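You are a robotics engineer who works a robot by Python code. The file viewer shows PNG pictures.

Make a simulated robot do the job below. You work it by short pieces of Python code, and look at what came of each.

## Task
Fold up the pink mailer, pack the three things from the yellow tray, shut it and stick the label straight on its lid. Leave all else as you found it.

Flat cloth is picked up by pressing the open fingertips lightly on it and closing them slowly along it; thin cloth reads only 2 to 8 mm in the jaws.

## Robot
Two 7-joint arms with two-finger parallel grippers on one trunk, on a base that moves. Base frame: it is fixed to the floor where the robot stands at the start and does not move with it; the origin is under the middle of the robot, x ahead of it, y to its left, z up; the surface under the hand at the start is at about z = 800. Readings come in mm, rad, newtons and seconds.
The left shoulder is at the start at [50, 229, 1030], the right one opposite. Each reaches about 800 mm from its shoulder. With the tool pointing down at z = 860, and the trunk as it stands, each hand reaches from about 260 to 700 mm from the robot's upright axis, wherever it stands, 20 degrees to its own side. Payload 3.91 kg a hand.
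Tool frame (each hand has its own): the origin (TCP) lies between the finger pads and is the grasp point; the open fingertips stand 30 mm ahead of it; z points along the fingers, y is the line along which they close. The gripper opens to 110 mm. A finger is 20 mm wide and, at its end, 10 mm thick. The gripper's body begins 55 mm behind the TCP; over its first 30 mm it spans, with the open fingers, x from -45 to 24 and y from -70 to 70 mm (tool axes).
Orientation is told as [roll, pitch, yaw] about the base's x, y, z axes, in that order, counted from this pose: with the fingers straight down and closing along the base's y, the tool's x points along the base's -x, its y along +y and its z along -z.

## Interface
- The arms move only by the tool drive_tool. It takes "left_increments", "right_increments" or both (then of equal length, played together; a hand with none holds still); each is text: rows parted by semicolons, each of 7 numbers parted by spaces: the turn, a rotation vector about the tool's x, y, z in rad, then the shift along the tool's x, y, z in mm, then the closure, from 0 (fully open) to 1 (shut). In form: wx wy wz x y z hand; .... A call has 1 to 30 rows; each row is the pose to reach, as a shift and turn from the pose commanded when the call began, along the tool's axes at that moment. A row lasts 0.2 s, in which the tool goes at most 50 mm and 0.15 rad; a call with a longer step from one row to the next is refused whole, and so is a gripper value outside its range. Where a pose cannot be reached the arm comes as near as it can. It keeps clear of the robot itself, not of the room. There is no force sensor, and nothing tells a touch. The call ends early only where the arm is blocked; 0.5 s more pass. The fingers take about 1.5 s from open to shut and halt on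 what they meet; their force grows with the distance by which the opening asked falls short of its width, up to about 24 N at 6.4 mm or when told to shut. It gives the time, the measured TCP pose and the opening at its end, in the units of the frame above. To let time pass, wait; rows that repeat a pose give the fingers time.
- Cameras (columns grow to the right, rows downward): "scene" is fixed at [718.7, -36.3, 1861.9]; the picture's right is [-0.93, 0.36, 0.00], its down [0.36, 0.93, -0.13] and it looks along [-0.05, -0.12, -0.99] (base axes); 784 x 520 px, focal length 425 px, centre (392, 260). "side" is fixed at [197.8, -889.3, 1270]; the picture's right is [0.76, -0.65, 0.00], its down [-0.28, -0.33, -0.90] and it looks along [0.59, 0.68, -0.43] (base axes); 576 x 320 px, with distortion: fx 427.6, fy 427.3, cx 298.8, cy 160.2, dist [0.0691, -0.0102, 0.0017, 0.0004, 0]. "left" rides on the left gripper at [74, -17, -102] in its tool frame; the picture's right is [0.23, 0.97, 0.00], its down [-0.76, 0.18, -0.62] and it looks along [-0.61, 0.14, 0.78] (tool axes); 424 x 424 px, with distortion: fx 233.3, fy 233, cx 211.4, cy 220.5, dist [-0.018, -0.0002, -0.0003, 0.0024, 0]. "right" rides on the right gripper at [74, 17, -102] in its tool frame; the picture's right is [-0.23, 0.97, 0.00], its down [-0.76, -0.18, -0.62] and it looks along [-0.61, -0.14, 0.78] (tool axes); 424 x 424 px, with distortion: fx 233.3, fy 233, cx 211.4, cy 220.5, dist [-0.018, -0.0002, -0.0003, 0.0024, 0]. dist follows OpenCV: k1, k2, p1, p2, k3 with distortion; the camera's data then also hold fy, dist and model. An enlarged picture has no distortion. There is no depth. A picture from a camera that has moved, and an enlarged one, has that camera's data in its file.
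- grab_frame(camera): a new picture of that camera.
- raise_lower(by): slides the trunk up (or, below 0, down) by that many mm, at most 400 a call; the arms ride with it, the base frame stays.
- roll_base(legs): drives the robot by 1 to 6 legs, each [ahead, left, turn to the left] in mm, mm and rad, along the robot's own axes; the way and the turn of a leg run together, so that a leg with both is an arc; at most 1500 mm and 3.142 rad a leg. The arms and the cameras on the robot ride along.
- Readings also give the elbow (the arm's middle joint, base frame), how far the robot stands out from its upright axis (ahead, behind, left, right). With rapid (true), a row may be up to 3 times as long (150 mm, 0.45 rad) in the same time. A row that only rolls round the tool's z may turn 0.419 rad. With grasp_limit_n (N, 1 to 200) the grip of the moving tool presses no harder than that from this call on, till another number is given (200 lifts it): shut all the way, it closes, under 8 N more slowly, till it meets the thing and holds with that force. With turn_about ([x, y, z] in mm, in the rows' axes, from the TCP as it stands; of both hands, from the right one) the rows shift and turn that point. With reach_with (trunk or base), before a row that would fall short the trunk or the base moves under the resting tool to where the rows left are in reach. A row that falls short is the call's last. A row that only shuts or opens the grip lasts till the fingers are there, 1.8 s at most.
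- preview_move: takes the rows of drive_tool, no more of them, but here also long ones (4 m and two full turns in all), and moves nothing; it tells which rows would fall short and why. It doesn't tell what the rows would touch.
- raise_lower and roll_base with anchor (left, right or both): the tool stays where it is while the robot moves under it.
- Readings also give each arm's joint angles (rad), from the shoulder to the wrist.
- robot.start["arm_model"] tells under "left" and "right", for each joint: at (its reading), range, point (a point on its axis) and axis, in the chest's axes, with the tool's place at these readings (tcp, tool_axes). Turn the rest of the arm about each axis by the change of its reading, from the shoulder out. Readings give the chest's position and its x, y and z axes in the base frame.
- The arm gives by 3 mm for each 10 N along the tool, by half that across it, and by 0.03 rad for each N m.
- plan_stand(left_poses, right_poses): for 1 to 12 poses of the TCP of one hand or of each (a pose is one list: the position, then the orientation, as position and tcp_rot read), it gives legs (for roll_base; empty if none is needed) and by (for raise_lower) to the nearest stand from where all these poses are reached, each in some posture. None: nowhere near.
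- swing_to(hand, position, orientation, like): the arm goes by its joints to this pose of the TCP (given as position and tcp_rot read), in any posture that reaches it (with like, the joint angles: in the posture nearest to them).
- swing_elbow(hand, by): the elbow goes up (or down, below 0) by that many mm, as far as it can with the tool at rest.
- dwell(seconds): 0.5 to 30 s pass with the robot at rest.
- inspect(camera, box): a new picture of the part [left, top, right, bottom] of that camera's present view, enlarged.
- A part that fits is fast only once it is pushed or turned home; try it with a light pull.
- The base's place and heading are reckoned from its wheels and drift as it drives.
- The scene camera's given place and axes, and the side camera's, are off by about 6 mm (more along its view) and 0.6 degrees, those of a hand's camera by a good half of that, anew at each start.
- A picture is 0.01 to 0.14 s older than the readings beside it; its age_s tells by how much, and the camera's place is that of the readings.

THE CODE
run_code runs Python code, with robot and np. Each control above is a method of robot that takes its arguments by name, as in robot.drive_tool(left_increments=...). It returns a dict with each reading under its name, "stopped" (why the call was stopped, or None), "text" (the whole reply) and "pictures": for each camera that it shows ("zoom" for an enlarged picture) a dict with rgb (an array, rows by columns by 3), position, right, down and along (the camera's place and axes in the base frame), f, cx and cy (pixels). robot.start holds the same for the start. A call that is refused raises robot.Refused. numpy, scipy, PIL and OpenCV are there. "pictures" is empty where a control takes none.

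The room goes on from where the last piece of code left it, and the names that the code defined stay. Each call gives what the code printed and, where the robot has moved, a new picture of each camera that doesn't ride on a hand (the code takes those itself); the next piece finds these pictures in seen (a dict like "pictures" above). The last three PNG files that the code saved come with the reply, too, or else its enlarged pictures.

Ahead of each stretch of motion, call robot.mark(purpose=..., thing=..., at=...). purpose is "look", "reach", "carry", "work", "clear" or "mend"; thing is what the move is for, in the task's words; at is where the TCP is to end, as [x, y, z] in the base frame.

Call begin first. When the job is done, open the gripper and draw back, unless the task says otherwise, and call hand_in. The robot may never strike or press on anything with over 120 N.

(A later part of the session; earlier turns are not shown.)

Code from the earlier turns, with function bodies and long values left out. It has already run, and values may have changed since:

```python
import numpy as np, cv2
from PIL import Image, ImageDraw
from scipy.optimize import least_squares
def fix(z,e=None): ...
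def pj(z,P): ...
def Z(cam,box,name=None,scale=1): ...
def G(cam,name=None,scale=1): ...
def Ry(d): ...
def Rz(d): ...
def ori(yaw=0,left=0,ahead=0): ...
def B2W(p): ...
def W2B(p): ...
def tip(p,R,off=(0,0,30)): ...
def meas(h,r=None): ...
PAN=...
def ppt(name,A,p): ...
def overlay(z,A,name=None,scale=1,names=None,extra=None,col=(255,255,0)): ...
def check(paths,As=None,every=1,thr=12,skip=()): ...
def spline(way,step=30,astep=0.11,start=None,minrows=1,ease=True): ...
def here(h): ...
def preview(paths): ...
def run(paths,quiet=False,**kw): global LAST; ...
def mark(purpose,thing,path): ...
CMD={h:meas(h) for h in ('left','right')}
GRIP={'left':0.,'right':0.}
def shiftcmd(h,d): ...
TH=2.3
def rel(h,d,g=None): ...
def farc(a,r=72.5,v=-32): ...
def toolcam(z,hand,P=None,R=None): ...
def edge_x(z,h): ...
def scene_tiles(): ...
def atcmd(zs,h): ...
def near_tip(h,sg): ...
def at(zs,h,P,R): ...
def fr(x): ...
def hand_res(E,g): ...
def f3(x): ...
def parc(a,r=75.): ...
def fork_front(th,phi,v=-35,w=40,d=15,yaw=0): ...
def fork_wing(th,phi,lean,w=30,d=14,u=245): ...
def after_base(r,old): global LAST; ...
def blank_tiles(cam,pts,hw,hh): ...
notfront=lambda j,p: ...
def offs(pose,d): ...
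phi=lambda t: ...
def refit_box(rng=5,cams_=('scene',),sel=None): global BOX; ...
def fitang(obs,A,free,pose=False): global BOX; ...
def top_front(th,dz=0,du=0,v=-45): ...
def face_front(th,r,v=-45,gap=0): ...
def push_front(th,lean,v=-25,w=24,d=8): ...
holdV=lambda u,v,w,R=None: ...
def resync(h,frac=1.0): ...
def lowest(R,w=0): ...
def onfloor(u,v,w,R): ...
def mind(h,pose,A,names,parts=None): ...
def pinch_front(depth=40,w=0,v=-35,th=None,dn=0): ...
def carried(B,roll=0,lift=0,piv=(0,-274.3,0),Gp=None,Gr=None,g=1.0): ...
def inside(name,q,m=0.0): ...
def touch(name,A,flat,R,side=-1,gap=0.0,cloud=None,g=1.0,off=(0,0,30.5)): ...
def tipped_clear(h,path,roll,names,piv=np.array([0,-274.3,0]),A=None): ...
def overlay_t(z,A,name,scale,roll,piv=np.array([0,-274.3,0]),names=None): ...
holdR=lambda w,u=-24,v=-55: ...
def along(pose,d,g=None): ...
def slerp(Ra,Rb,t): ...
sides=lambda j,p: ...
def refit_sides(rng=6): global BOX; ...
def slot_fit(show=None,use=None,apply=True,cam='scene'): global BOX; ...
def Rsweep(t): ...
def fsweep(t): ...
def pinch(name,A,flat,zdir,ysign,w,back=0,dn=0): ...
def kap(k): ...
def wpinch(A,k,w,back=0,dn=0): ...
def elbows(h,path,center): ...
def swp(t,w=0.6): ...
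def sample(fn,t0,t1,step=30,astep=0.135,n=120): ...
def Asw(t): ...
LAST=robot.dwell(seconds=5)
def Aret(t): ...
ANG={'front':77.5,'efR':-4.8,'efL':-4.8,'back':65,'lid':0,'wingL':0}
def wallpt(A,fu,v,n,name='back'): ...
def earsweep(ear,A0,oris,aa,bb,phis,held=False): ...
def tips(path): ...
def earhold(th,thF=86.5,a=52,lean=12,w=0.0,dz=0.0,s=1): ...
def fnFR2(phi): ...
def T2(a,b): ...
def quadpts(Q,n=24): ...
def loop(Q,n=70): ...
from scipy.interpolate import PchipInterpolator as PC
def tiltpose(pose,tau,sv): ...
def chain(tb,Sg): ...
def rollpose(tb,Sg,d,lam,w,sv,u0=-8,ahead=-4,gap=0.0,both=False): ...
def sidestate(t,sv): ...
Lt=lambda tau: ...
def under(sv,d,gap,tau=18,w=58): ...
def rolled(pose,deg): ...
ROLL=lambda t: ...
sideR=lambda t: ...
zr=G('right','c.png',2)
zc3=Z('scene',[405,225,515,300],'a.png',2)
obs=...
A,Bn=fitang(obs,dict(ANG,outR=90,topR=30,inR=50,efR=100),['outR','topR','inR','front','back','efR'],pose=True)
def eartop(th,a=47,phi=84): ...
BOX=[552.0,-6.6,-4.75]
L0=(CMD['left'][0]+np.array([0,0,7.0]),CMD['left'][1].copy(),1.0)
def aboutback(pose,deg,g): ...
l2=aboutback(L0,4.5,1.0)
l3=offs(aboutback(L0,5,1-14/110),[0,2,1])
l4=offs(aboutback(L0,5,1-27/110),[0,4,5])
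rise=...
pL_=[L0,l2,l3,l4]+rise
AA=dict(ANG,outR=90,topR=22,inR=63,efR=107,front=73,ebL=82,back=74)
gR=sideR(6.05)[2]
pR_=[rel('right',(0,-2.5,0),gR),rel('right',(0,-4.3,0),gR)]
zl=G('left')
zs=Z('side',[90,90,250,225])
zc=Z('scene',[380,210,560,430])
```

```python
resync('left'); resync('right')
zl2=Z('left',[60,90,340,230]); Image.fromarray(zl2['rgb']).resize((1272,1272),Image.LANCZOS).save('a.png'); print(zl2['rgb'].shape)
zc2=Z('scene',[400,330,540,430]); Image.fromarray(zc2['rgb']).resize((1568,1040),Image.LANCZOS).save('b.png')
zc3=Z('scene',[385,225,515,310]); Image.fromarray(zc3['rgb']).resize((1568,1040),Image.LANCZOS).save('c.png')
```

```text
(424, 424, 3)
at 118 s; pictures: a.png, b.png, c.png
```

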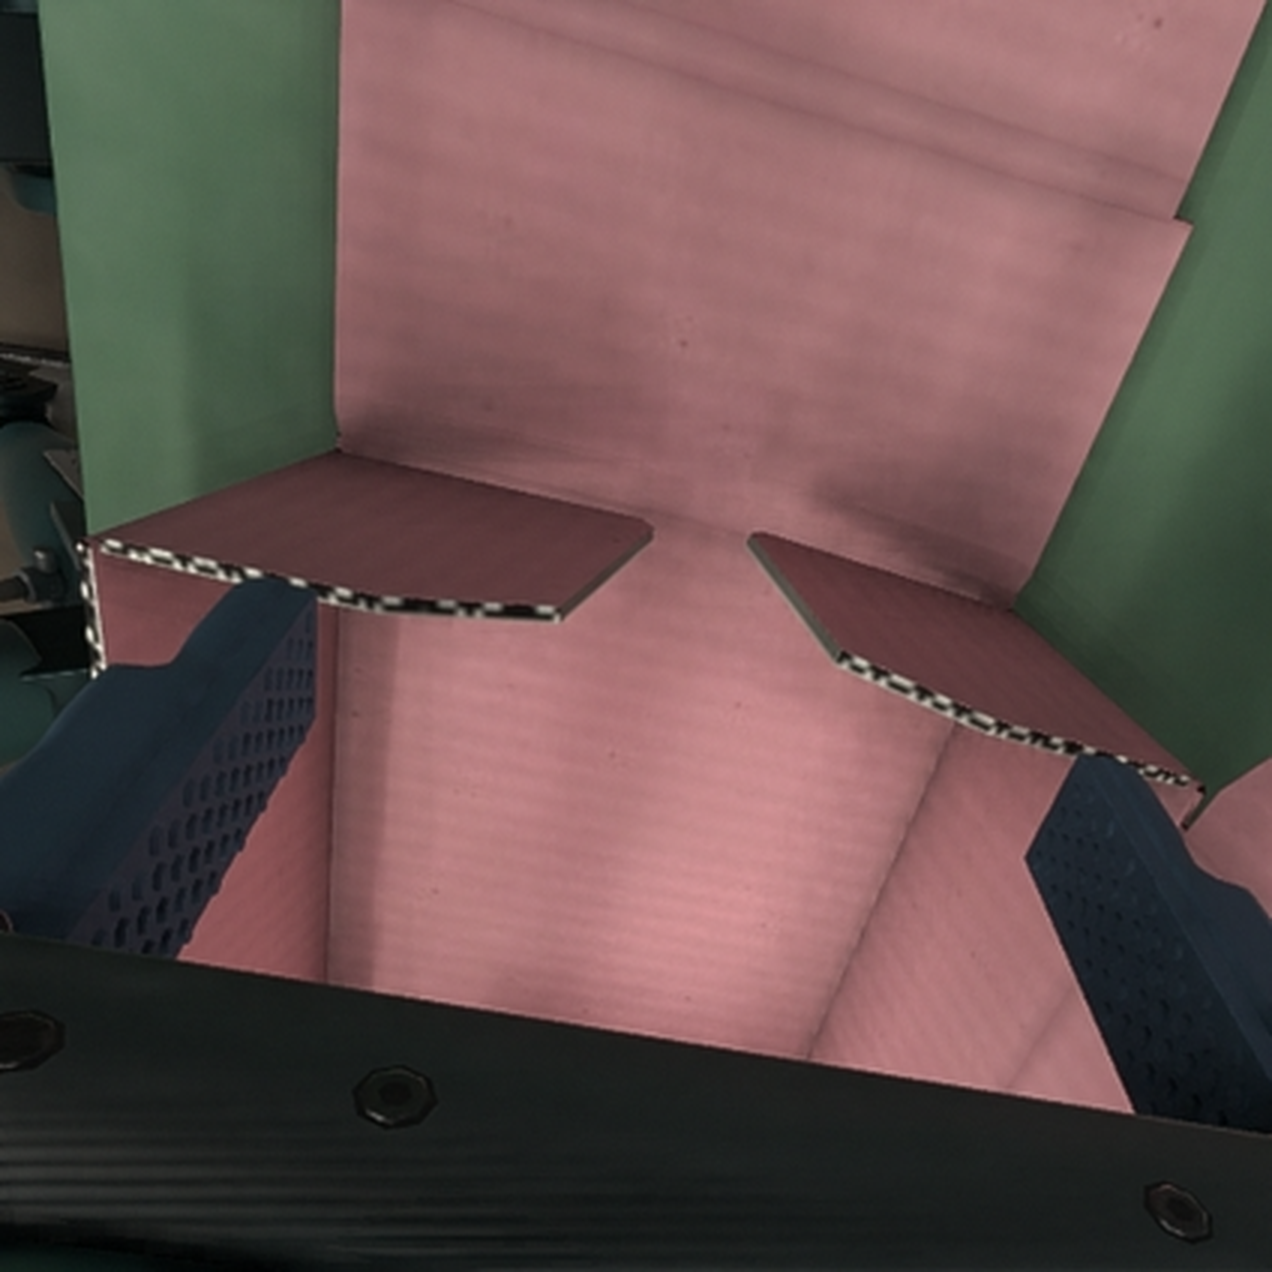

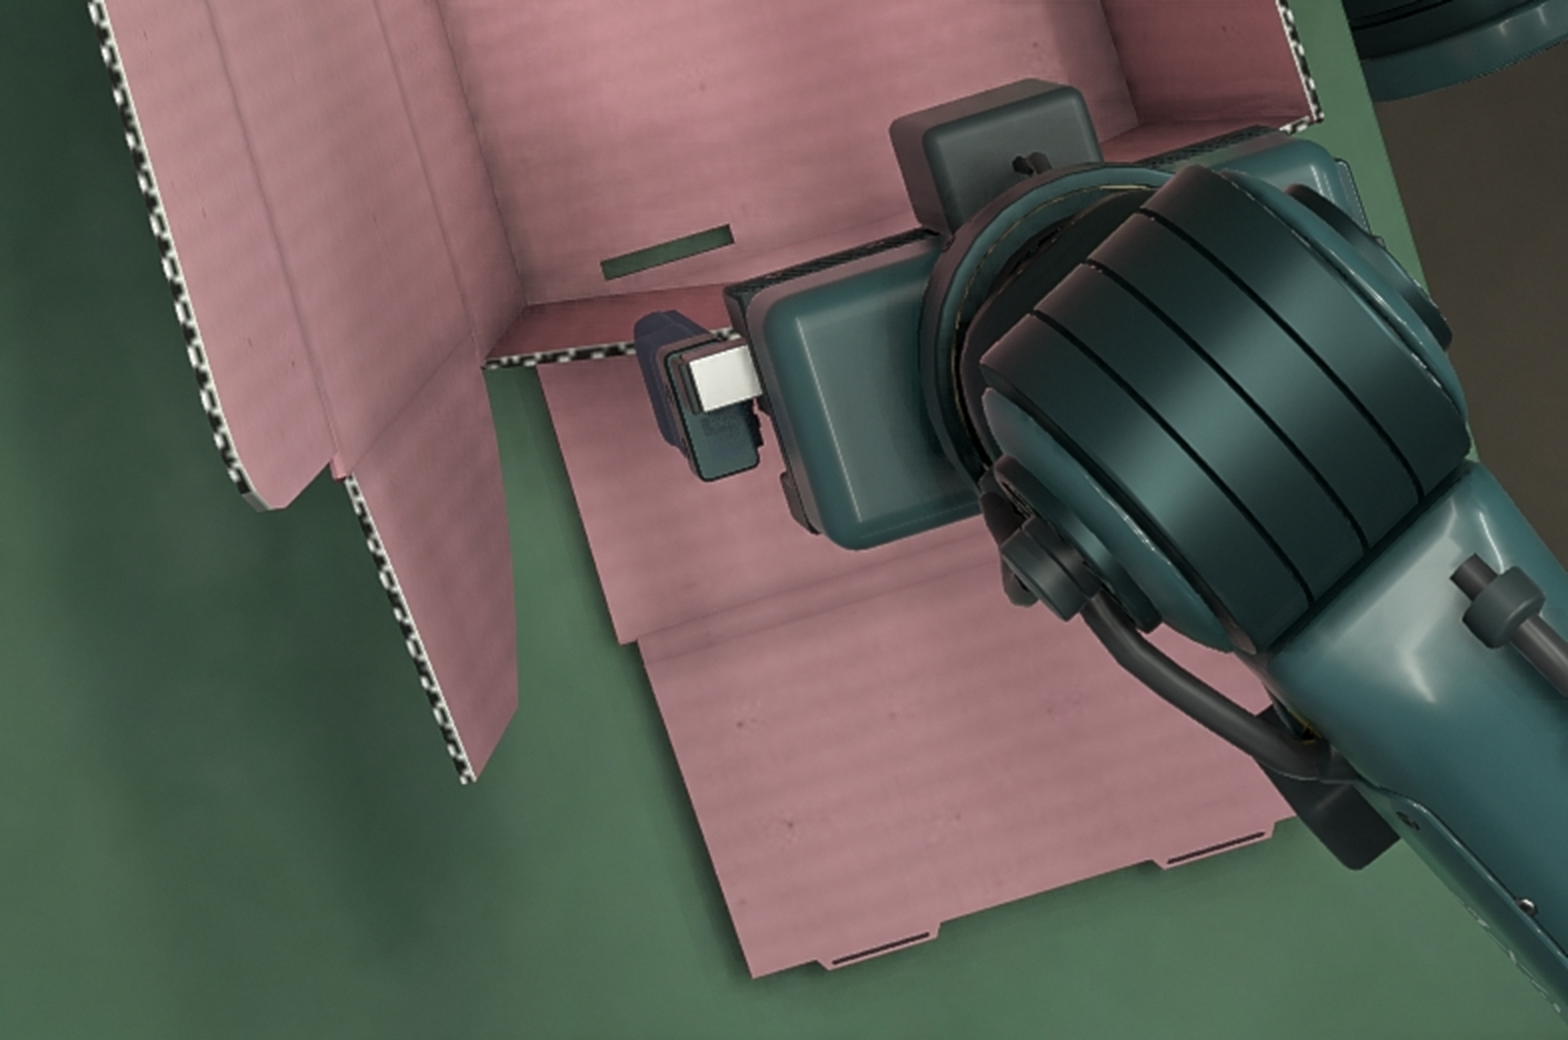

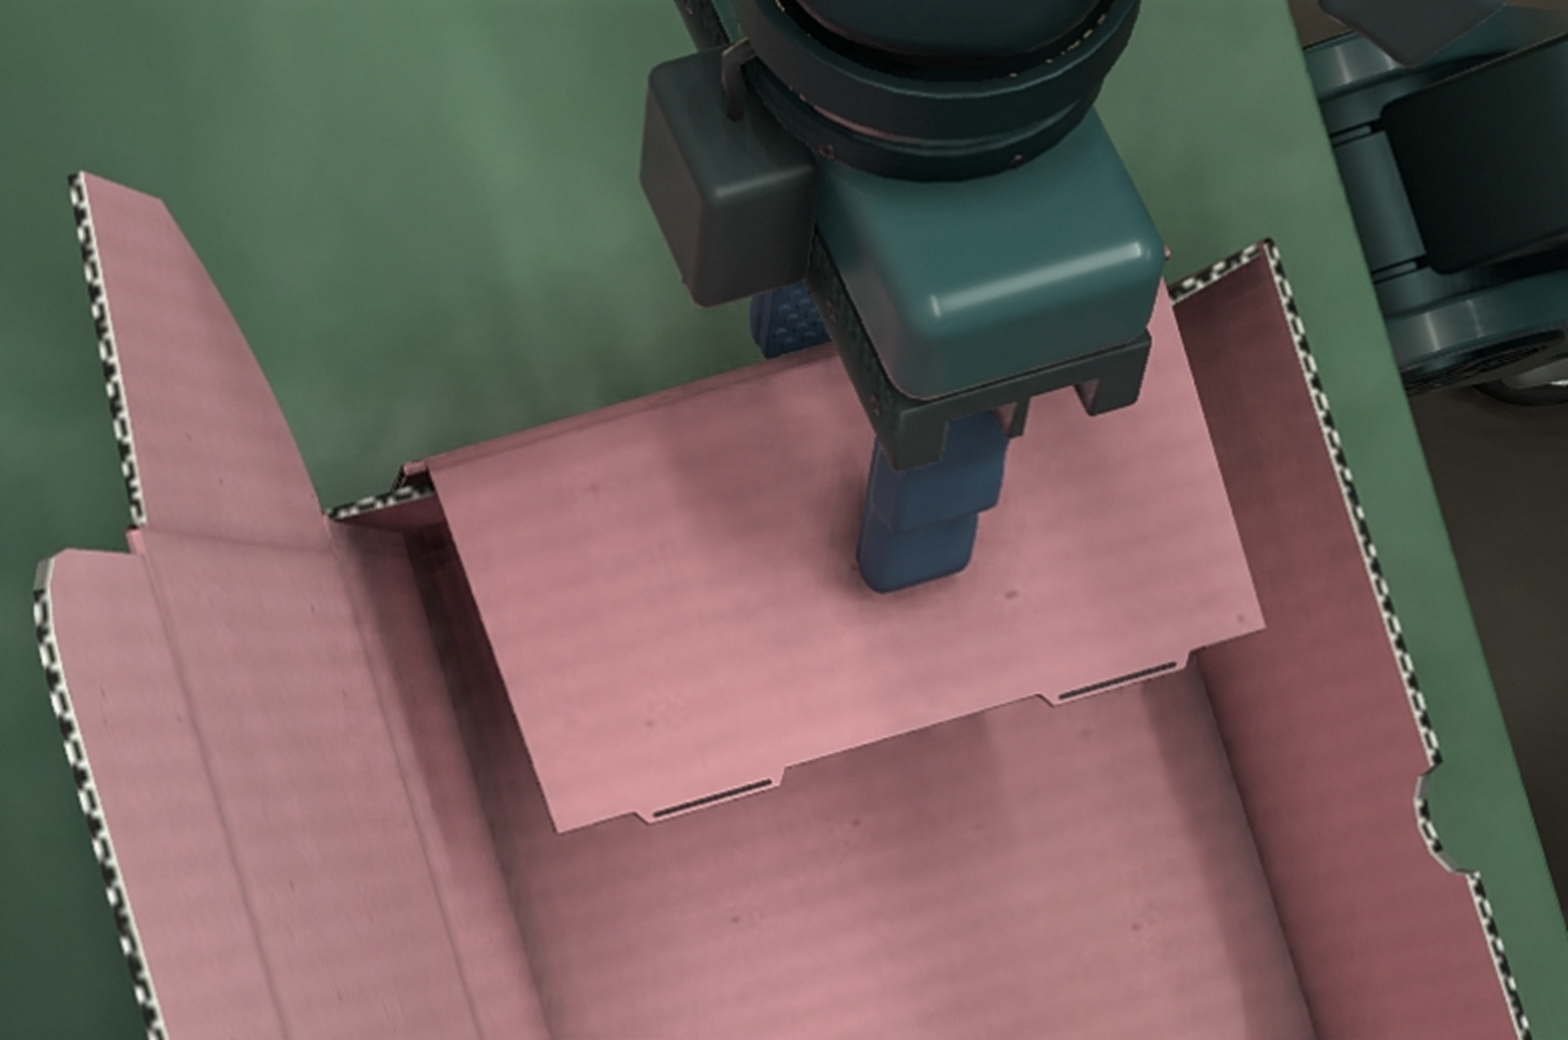

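```python
obsS=[(zc2,(753/2,978/2),'inL',(70.3,274.3)),(zc2,(620/2,644/2),'outL',(77.5,194.8)),(zc2,(667/2,252/2),'floor',(40.4,113.9)),(zc2,(469/2,780/2),'wingL',(269.3,174.3)),(zc2,(1316/2,120/2),'front',(-150.7,117)),(zc2,(484/2,368/2),'ebL',(148.5,116.8)),
      (zc3,(1268/2,245/2),'front',(-150.7,-117)),(zc3,(79/2,176/2),'wingR',(269.3,-174.3)),(zc3,(404/2,468/2),'outR',(77.5,-194.8)),(zc3,(558/2,832/2),'inR',(70.3,-274.3)),(zc3,(1264/2,628/2),'inR',(-70.3,-274.3)),(zc3,(330/2,516/2),'ebR',(148.5,-116.8))]
obsL=[(zl2,(1192/3,222/3),'outL',(77.5,194.8)),(zl2,(560/3,613/3),'efL',(-132.5,188.8)),(zl2,(650/3,537/3),'efL',(-83.5,188.8)),(zl2,(840/3,657/3),'ebL',(132.5,188.8)),(zl2,(751/3,540/3),'ebL',(83.5,188.8)),
      (zl2,(95/3,543/3),'efL',(-148.5,116.8)),(zl2,(1199/3,787/3),'ebL',(148.5,116.8)),(zl2,(337/3,440/3),'outL',(-77.5,120)),(zl2,(1024/3,597/3),'outL',(77.5,120))]
A,BS=fitang(obsS,AA,['outL','outR','inR','front','back'],pose=True)
A2,BL=fitang(obsL,A,['front','back','efL','ebL'],pose=True)
print(BS,BL)
B_keep=list(BOX); BOX=BL
def onpanel(z,uv,name,A):
    s=least_squares(lambda x:pj(z,B2W(ppt(name,A,x)))[0]-np.array(uv),np.array(PAN[name][3]).mean(0)); return s.x.round(1)
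print([onpanel(zl2,(a/3,b/3),'efL',A2).tolist() for a,b in ((150,556),(240,576),(340,598),(400,606),(460,610),(520,613))])
print([onpanel(zl2,(a/3,b/3),'ebL',A2).tolist() for a,b in ((1160,773),(1080,750),(1020,736),(980,722),(930,701),(880,678))])
print('L tip in the left camera box frame',W2B(meas('left')[0]+meas('left')[1]@[0,0,30.5]))
BOX=B_keep
```

```text
{'outL': np.float64(3.1), 'outR': np.float64(89.2), 'inR': np.float64(66.9), 'front': np.float64(73.7), 'back': np.float64(74.2)} [553.   -3.4  -4.7] res px [ 0.3  0.4 -0.4 -1.7 -0.   0.5  1.9 -1.4  0.2  0.7 -2.8 -1.5  0.3  1.2  0.1  1.2  2.6  0.5  0.9 -1.1 -0.8 -0.1 -2.8  1.2]
{'front': np.float64(72.0), 'back': np.float64(74.3), 'efL': np.float64(84.0), 'ebL': np.float64(82.2)} [557.6  -5.1  -4.4] res px [-1.1  1.9 -1.6  0.3  1.2 -0.4  0.7 -0.1  0.1  0.5  1.6 -0.  -1.2 -3.5  1.9 -0.9 -1.8 -0.7]
[np.float64(553.0364376376426), np.float64(-3.3702851164470493), np.float64(-4.727014192609825)] [np.float64(557.647655986438), np.float64(-5.096758775303858), np.float64(-4.366383794400072)]
[[-148.6, 126.2], [-147.6, 141.8], [-146.4, 158.7], [-143.9, 167.6], [-139.9, 175.8], [-135.4, 184.0]]
[[150.4, 127.9], [148.3, 146.0], [148.2, 159.7], [146.2, 167.2], [142.4, 175.6], [137.7, 183.6]]
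L tip in the left camera box frame [ -2.863 122.894 100.7  ]
at 118 s; pictures: none, as the robot has not moved
```

```python
def drawfingers(z,name,scale,hands=('left','right'),shift=(0,0,0)):
    im=Image.fromarray(z['rgb']).resize((int(z['rgb'].shape[1]*scale),int(z['rgb'].shape[0]*scale)),Image.LANCZOS); dr=ImageDraw.Draw(im)
    for h in hands:
        P,R=meas(h); w=LAST[h+'_gripper_width']; P=P+np.array(shift)
        for s_ in (1,-1):
            for z0,z1,t in ((30,3,10),(3,-42,15)):
                C=np.array([[x,s_*(w/2+y),zz] for x in (-10,10) for y in (0,t) for zz in (z0,z1)]); q=pj(z,C@R.T+P)*scale
                for i in range(8):
                    for j in (1,2,4):
                        if i<i^j: dr.line([tuple(q[i]),tuple(q[i^j])],fill=(255,255,0))
    im.save(name)
z1=Z('scene',[440,240,490,285]); drawfingers(z1,'a.png',1.5)
z2=Z('scene',[440,345,490,390]); drawfingers(z2,'b.png',1.5)
z3=Z('side',[160,140,215,180]); drawfingers(z3,'c.png',1.5)
```

```text
at 118 s; pictures: a.png, b.png, c.png
```

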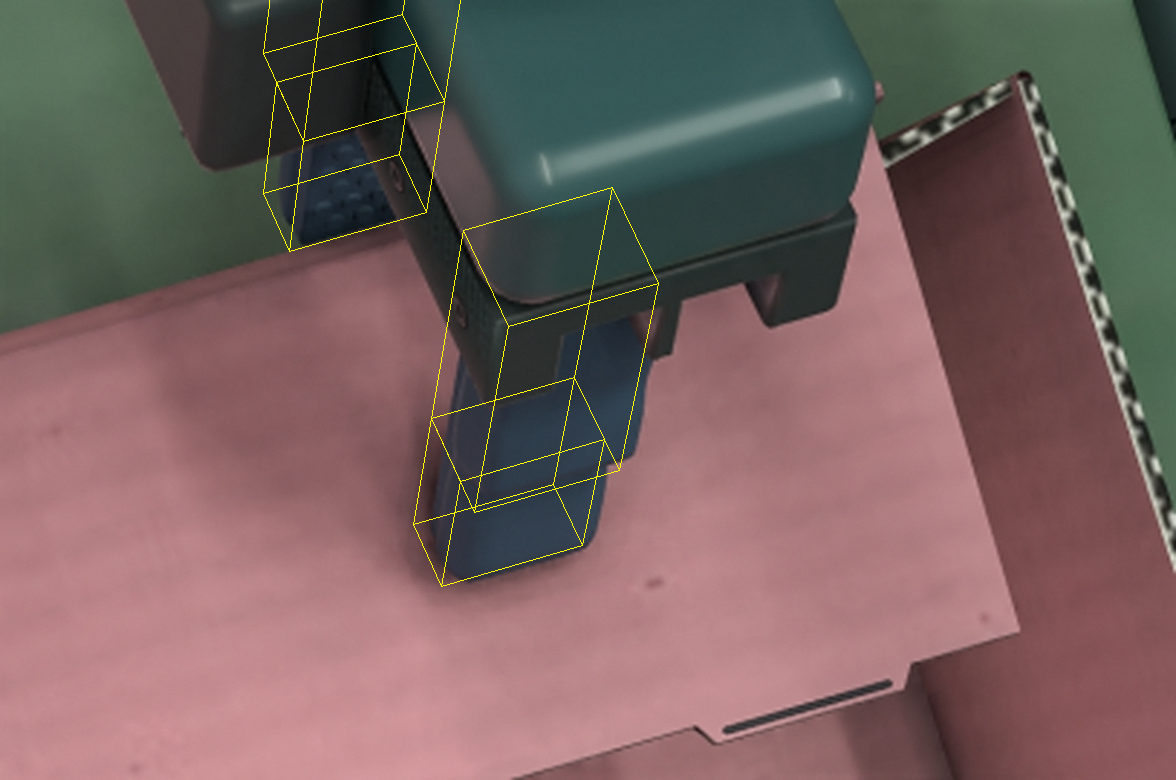

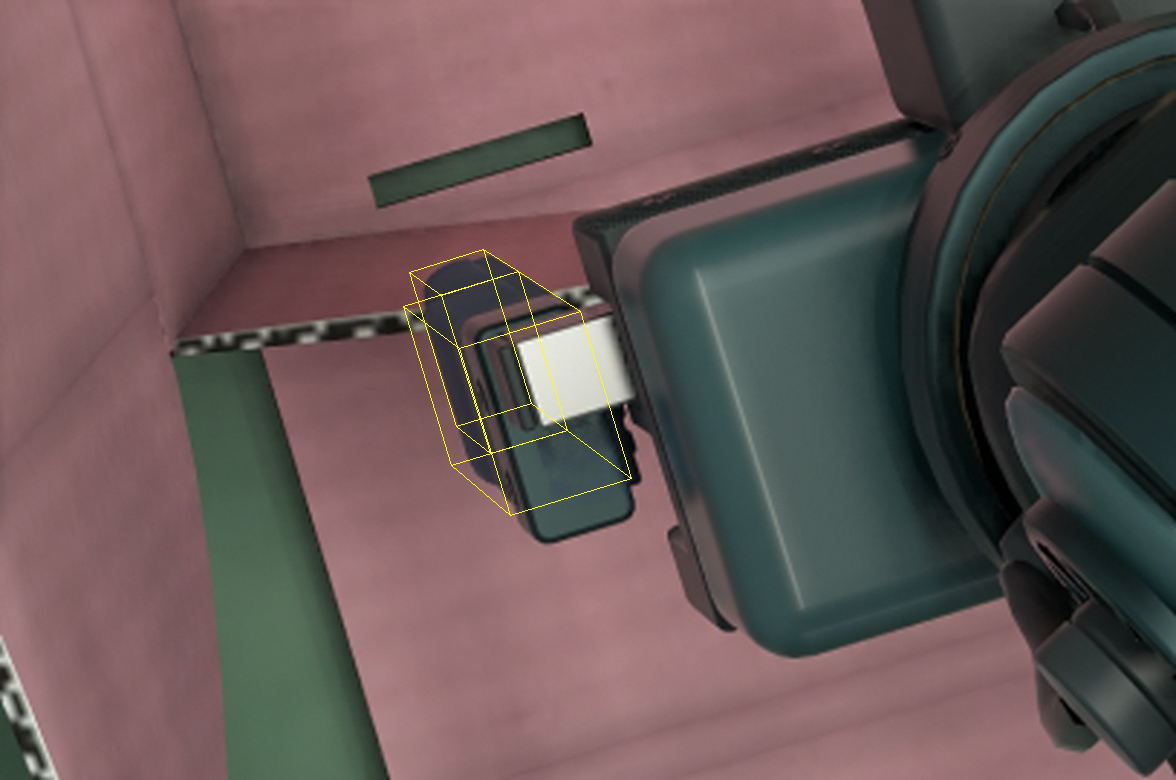

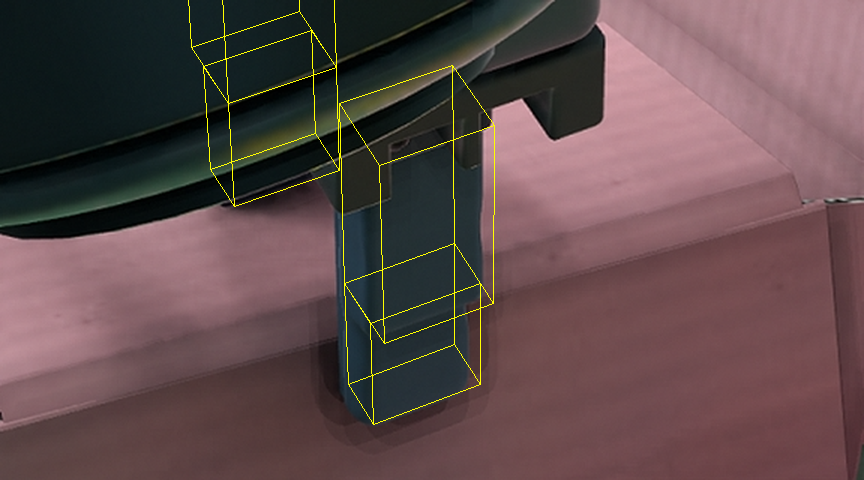

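```python
DRIFT=np.array([2.2,-0.5,0.0])
if '_fix0' not in globals(): _fix0=fix
def fix(z,*a,**k):
    o=_fix0(z,*a,**k)
    if o['position'][2]>1200 and np.linalg.norm(np.array(o['position'][:2])-[718.7,-36.3])<40 or np.linalg.norm(np.array(o['position'])-[197.8,-889.3,1270])<40:
        o=dict(o); o['position']=np.array(o['position'])+DRIFT
    return o
print(Z('scene',[440,240,490,285])['position'],z1['position'])
BOX=[555.6,-4.1,-4.7]; ANG.update(outL=3.1,front=73.3,back=74.2,efL=84,ebL=82,outR=89.2,topR=22,inR=66,efR=105,ebR=95)
for n_ in ('ebL','efL','ebR','efR'):
    su=1 if n_[1]=='b' else -1; sv=1 if n_[2]=='L' else -1
    V=np.array([(3,0),(3,67.9),(7.5,72),(56.5,72),(65.2,59),(69,50.5),(71.2,42),(72.5,0)]); V=np.c_[su*(76+V[:,0]),sv*(116.8+V[:,1])]
    PAN[n_]=list(PAN[n_]); PAN[n_][3]=V if su*sv>0 else V
def twoears(th,press):
    t=np.radians(th); x=41.7*np.sin(t)-71.2*np.cos(t); w=TH/2+71.2*np.sin(t)+41.7*np.cos(t)
    op=min(108,2*(76-x-2)-np.interp(th,[73.7,80],[0,2]))
    return (*tip((0,122,w-press),ori(-90,0,0),(0,0,30.5)),1-op/110)
pL_=[twoears(73.7,-8),twoears(73.7,-1),twoears(73.7,3),twoears(73.7,6)]+[twoears(t,6.5) for t in (76,79.5,83,86.5,89.3,89.3)]
tips(pL_); print([round(110*(1-p[2]),1) for p in pL_])
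check({'left':pL_[-1:]},[dict(ANG,front=89.3,back=89.3)],thr=25,skip=('right',))
check({'left':pL_[-1:]},[dict(ANG,front=89.3,back=89.3)],thr=25)
mark('mend','front and back walls of the pink mailer',pL_)
run({'left':pL_})
AA=dict(ANG,front=89,back=89,efR=90,ebR=90)
zl=G('left'); overlay(zl,AA,'c.png',2,names=['efL','ebL','front','back','floor'])
zs=Z('side',[90,90,250,225]); overlay(zs,AA,'b.png',1.5)
zc=Z('scene',[380,210,560,430]); overlay(zc,AA,'a.png',1.5)
```

```text
[ 721.659  -37.879 1864.623] [ 719.459  -37.379 1864.623]
[[0, 122, 90], [0, 122, 83], [0, 122, 79], [0, 122, 76], [0, 122, 74], [0, 122, 73], [0, 122, 71], [0, 122, 69], [0, 122, 67], [0, 122, 67]]
[np.float64(107.9), np.float64(107.9), np.float64(107.9), np.float64(107.9), np.float64(100.8), np.float64(90.1), np.float64(80.6), np.float64(71.4), np.float64(64.3), np.float64(64.3)]
reach {'left': (np.float64(0.3), 'j6', 0)}
close: {'left fing ebL': (-0.8, 0), 'left fing efL': (-1.0, 0), 'left body lid': (14.7, 0), 'left body tuck': (21.5, 0), 'left body wingL': (14.2, 0), 'left wrist tuck': (23.3, 0)}
reach {'left': (np.float64(0.3), 'j6', 0)}
close: {'left fing ebL': (-0.8, 0), 'left fing efL': (-1.0, 0), 'left body lid': (14.7, 0), 'left body tuck': (21.5, 0), 'left body wingL': (14.2, 0), 'left wrist tuck': (23.3, 0), 'right fing ebR': (14.2, 0), 'right fing efR': (19.6, 0), 'right fing outR': (0.1, 0), 'right fing topR': (2.6, 0), 'right fing inR': (1.0, 0)}
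t 119.6 chest [120.8, -1.0, 1033.2]
left tip [  0.3 121.7  72. ] meas-cmd [ 0.2 -0.3  5.1] [-0.001 -0.002  0.004] w 63.7 q [1.63, 0.6, -1.46, 1.78, 1.65, -1.7, -0.45]
right tip [  -9.8 -104.2   74.3] meas-cmd [-1.5 -2.3 -3.3] [-0.006  0.001 -0.002] w 45.1 q [2.02, 0.87, -1.96, 2.07, -1.25, 0.99, -2.0]
at 120 s; pictures: scene, side, c.png, b.png, a.png
```

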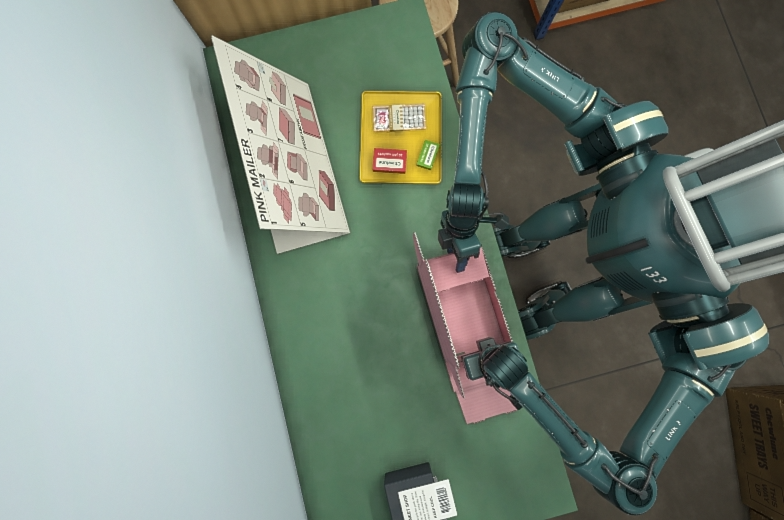

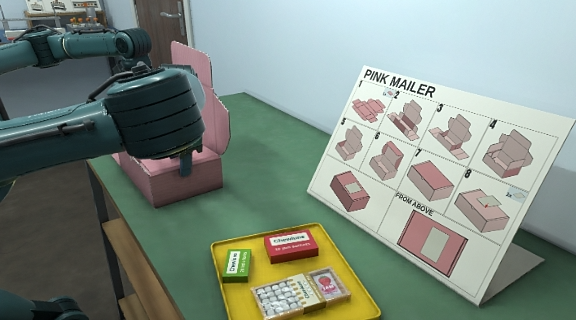

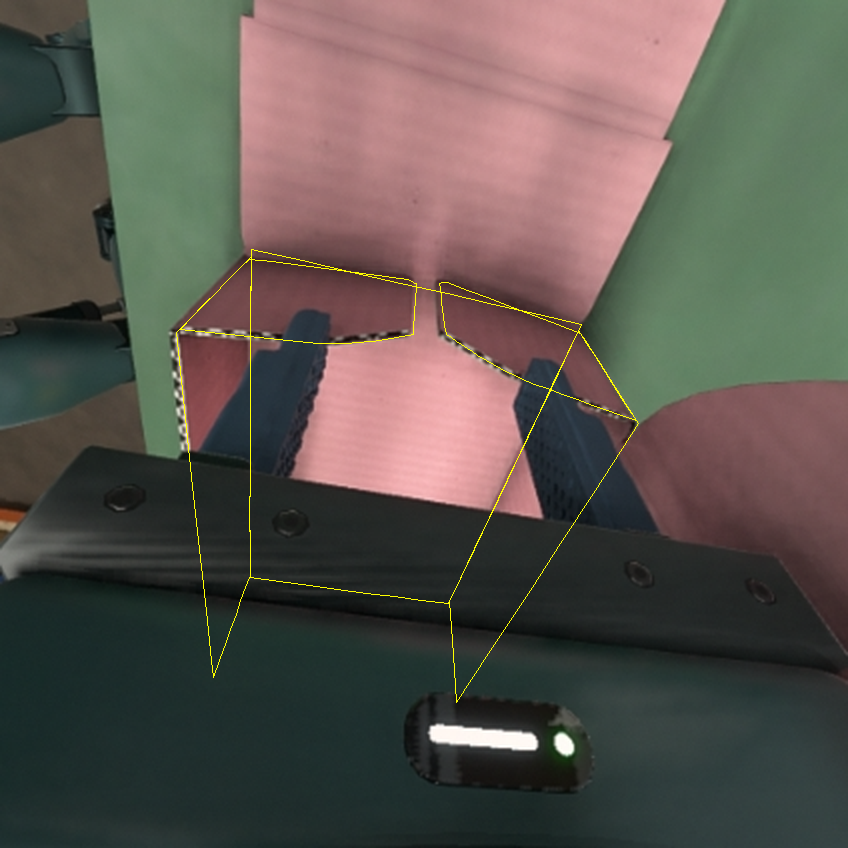

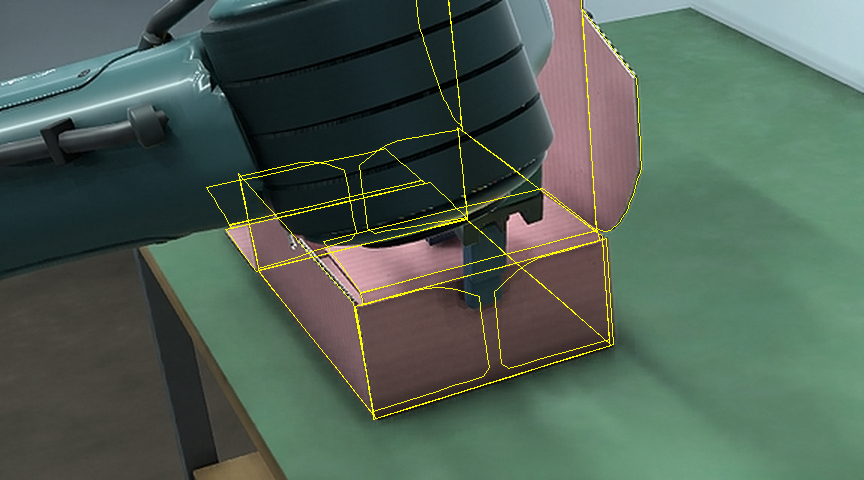

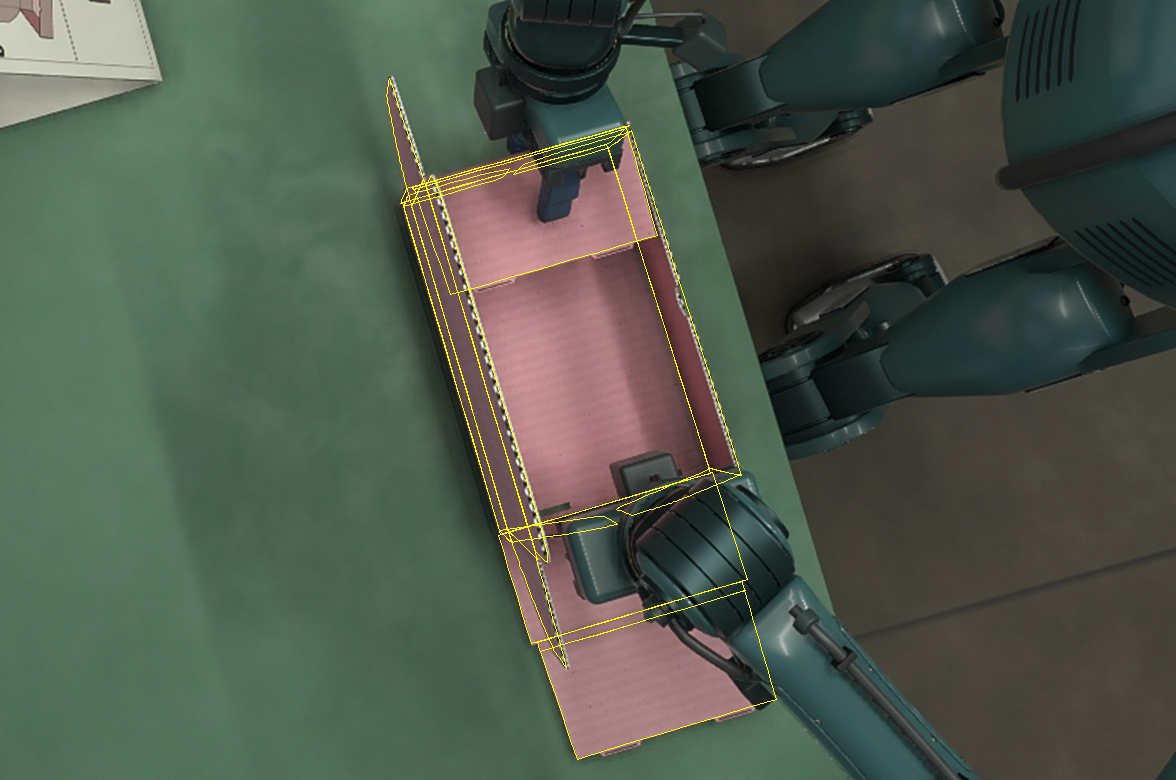

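```python
ANG.update(front=89,back=89,efR=90,ebR=90)
resync('right'); shiftcmd('right',(0,0,-0.8))
K2=np.array([[90,36,25],[115,42,11],[135,48,2.5],[150,53,0.5],[165,56,0],[180,57,0]],float); KI2=PC(K2[:,0],K2[:,1:],axis=0)
def roll2(Sg,sv,u0=-8):
    d,lam=KI2(Sg); return rollpose(89.6,Sg,d,lam,45,sv,u0=u0,both=True)
pR_=[roll2(s_,-1)[0] for s_ in (96,105,115,125)]
tips([here('right')]+pR_); print([round(110*(1-p[2]),1) for p in pR_],110*(1-GRIP['right']))
check({'right':pR_},[dict(ANG,outR=89.6,topR=s_/2,inR=s_/2) for s_ in (96,105,115,125)],thr=20,skip=('left',))
mark('work','right side of the pink mailer',[roll2(180,-1)[0]])
run({'right':pR_})
A6=dict(ANG,outR=89.6,topR=62.5,inR=62.5)
zr=G('right'); overlay(zr,A6,'c.png',2,names=['outR','inR','topR'])
zs=Z('side',[120,120,240,215],'b.png',2)
zc3=Z('scene',[405,225,515,300]); overlay(zc3,A6,'a.png',1.5,names=['outR','inR','topR','front'])
```

```text
[[-10, -104, 73], [-8, -100, 70], [-8, -99, 65], [-8, -99, 59], [-8, -99, 53]]
[np.float64(46.2), np.float64(46.4), np.float64(46.0), np.float64(44.6)] 45.07523184761365
reach {'right': (np.float64(0.47), 'j4', 0)}
close: {'right fing ebR': (4.3, 3), 'right fing efR': (3.6, 3), 'right fing outR': (0.0, 3), 'right fing topR': (2.5, 3), 'right fing inR': (-0.3, 0)}
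t 120.9 chest [120.7, -1.0, 1036.1]
left tip [  0.3 121.7  72. ] meas-cmd [ 0.2 -0.3  5.1] [-0.001 -0.002  0.004] w 63.7 q [1.63, 0.6, -1.47, 1.78, 1.64, -1.69, -0.45]
right tip [  -7.1 -100.7   53.8] meas-cmd [ 1.  -1.1  1.2] [-0.006  0.001 -0.003] w 44.1 q [2.06, 0.6, -2.03, 1.97, -1.3, 1.16, -1.82]
at 121 s; pictures: scene, side, c.png, b.png, a.png
```

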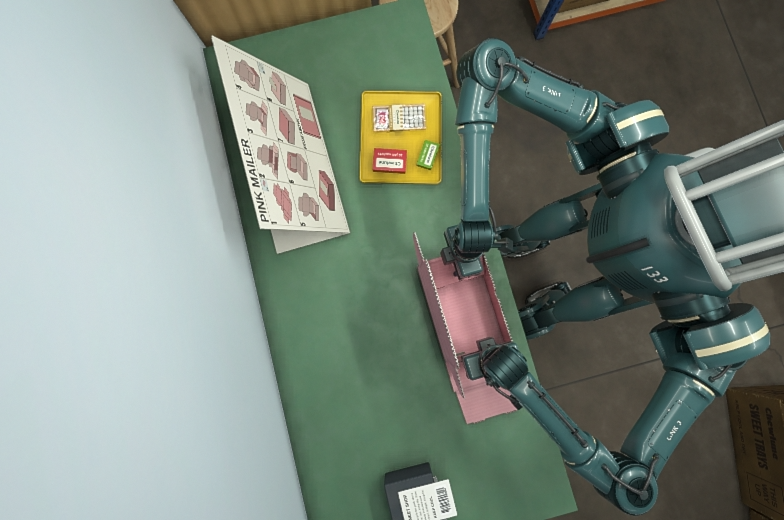

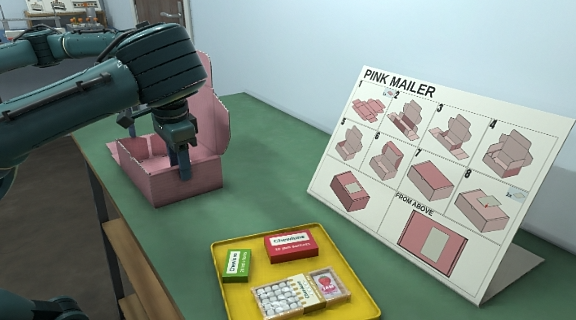

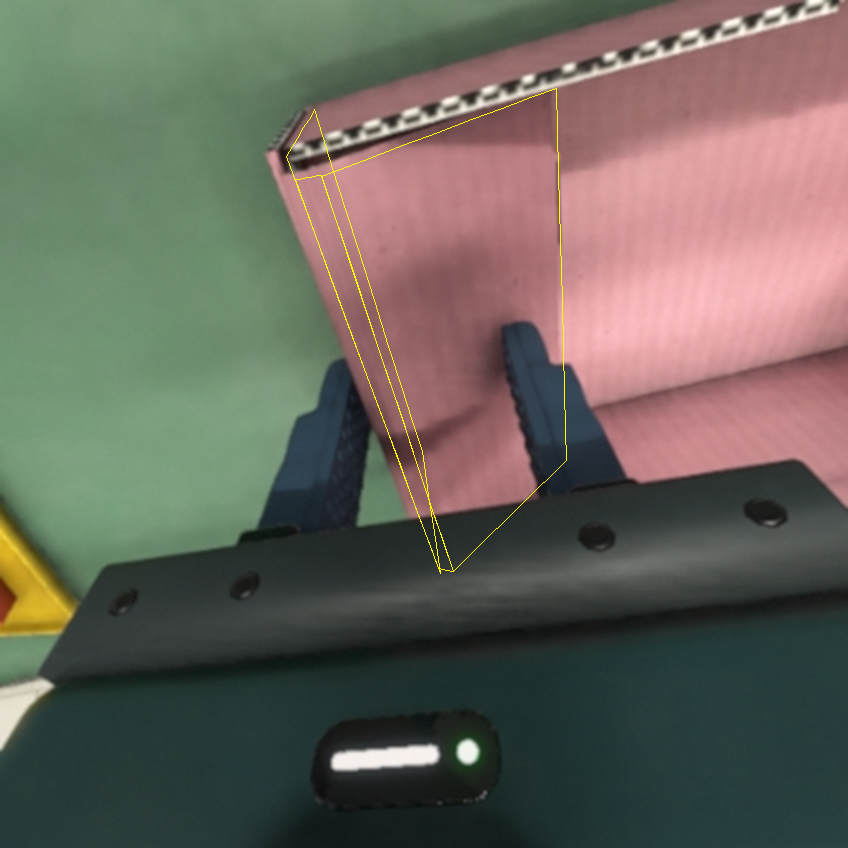

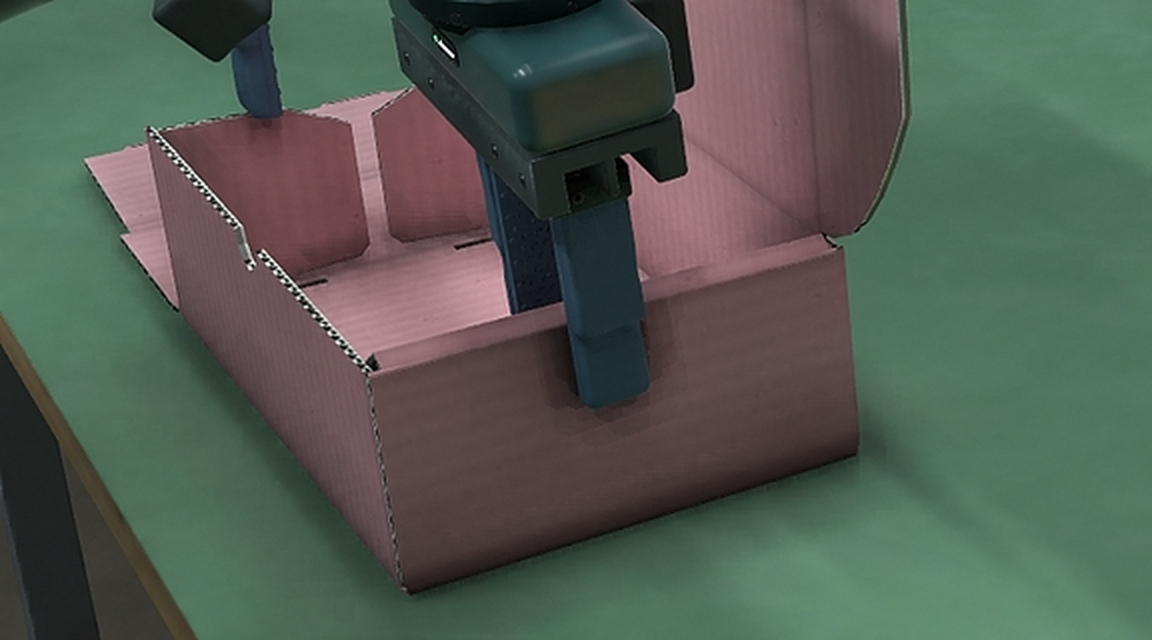

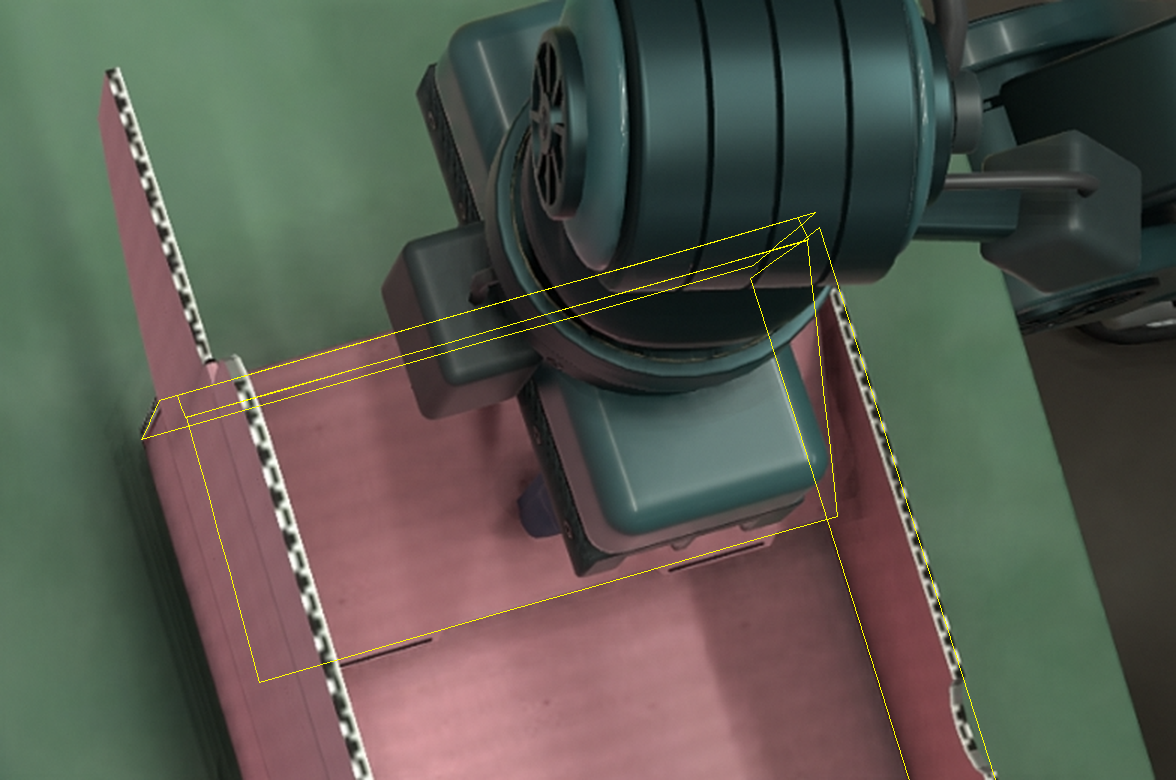

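```python
dvR=[0,0.7,0]
pR_=[offs(roll2(s_,-1)[0],dvR) for s_ in (134,144,154,163,170)]
fin=offs(roll2(180,-1)[0],dvR)
pR_+=[fin,(fin[0],fin[1],1-4/110),(fin[0],fin[1],1.0),(fin[0],fin[1],1.0)]
tips(pR_); print([round(110*(1-p[2]),1) for p in pR_])
run({'right':pR_})
print(LAST['text'][-400:])
zr=G('right','c.png',2)
zs=Z('side',[120,120,240,215],'b.png',2)
zc3=Z('scene',[405,225,515,300],'a.png',1.5)
```

```text
[[-8, -100, 46], [-8, -102, 38], [-8, -105, 30], [-8, -108, 25], [-8, -111, 22], [-8, -116, 20], [-8, -116, 20], [-8, -116, 20], [-8, -116, 20]]
[np.float64(42.3), np.float64(38.3), np.float64(32.2), np.float64(25.0), np.float64(18.6), np.float64(8.8), 4.0, 0.0, 0.0]
t 123.0 chest [120.4, 0.7, 1035.0]
left tip [  0.1 122.1  71.9] meas-cmd [-0.   0.1  5. ] [-0.002 -0.004  0.004] w 64.3 q [1.63, 0.6, -1.47, 1.78, 1.64, -1.69, -0.45]
right tip [  -7.6 -113.4   23.2] meas-cmd [0.4 2.8 3.7] [-0.001 -0.001 -0.001] w 8.8 q [2.03, 0.55, -2.08, 1.97, -1.37, 1.18, -1.77]
gles: [2.026, 0.553, -2.084, 1.969, -1.368, 1.182, -1.77]
right_elbow: [419.7, -376.5, 1146.9]
right joints allow a turn about the tool's z of: [4.887, -1.222]
trunk travel left (down, up): [-254.0, 249.0]
robot x, y, heading: [117.5, 1.1, 0.002]
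stands out: [502.0, 295.0, 448.0, 446.0]
chest position: [120.4, 0.7, 1035.0]
chest axes: [[1.0, 0.0, 0.001], [0.0, 1.0, -0.0006], [-0.001, 0.0006, 1.0]]
at 123 s; pictures: scene, side, c.png, b.png, a.png
```

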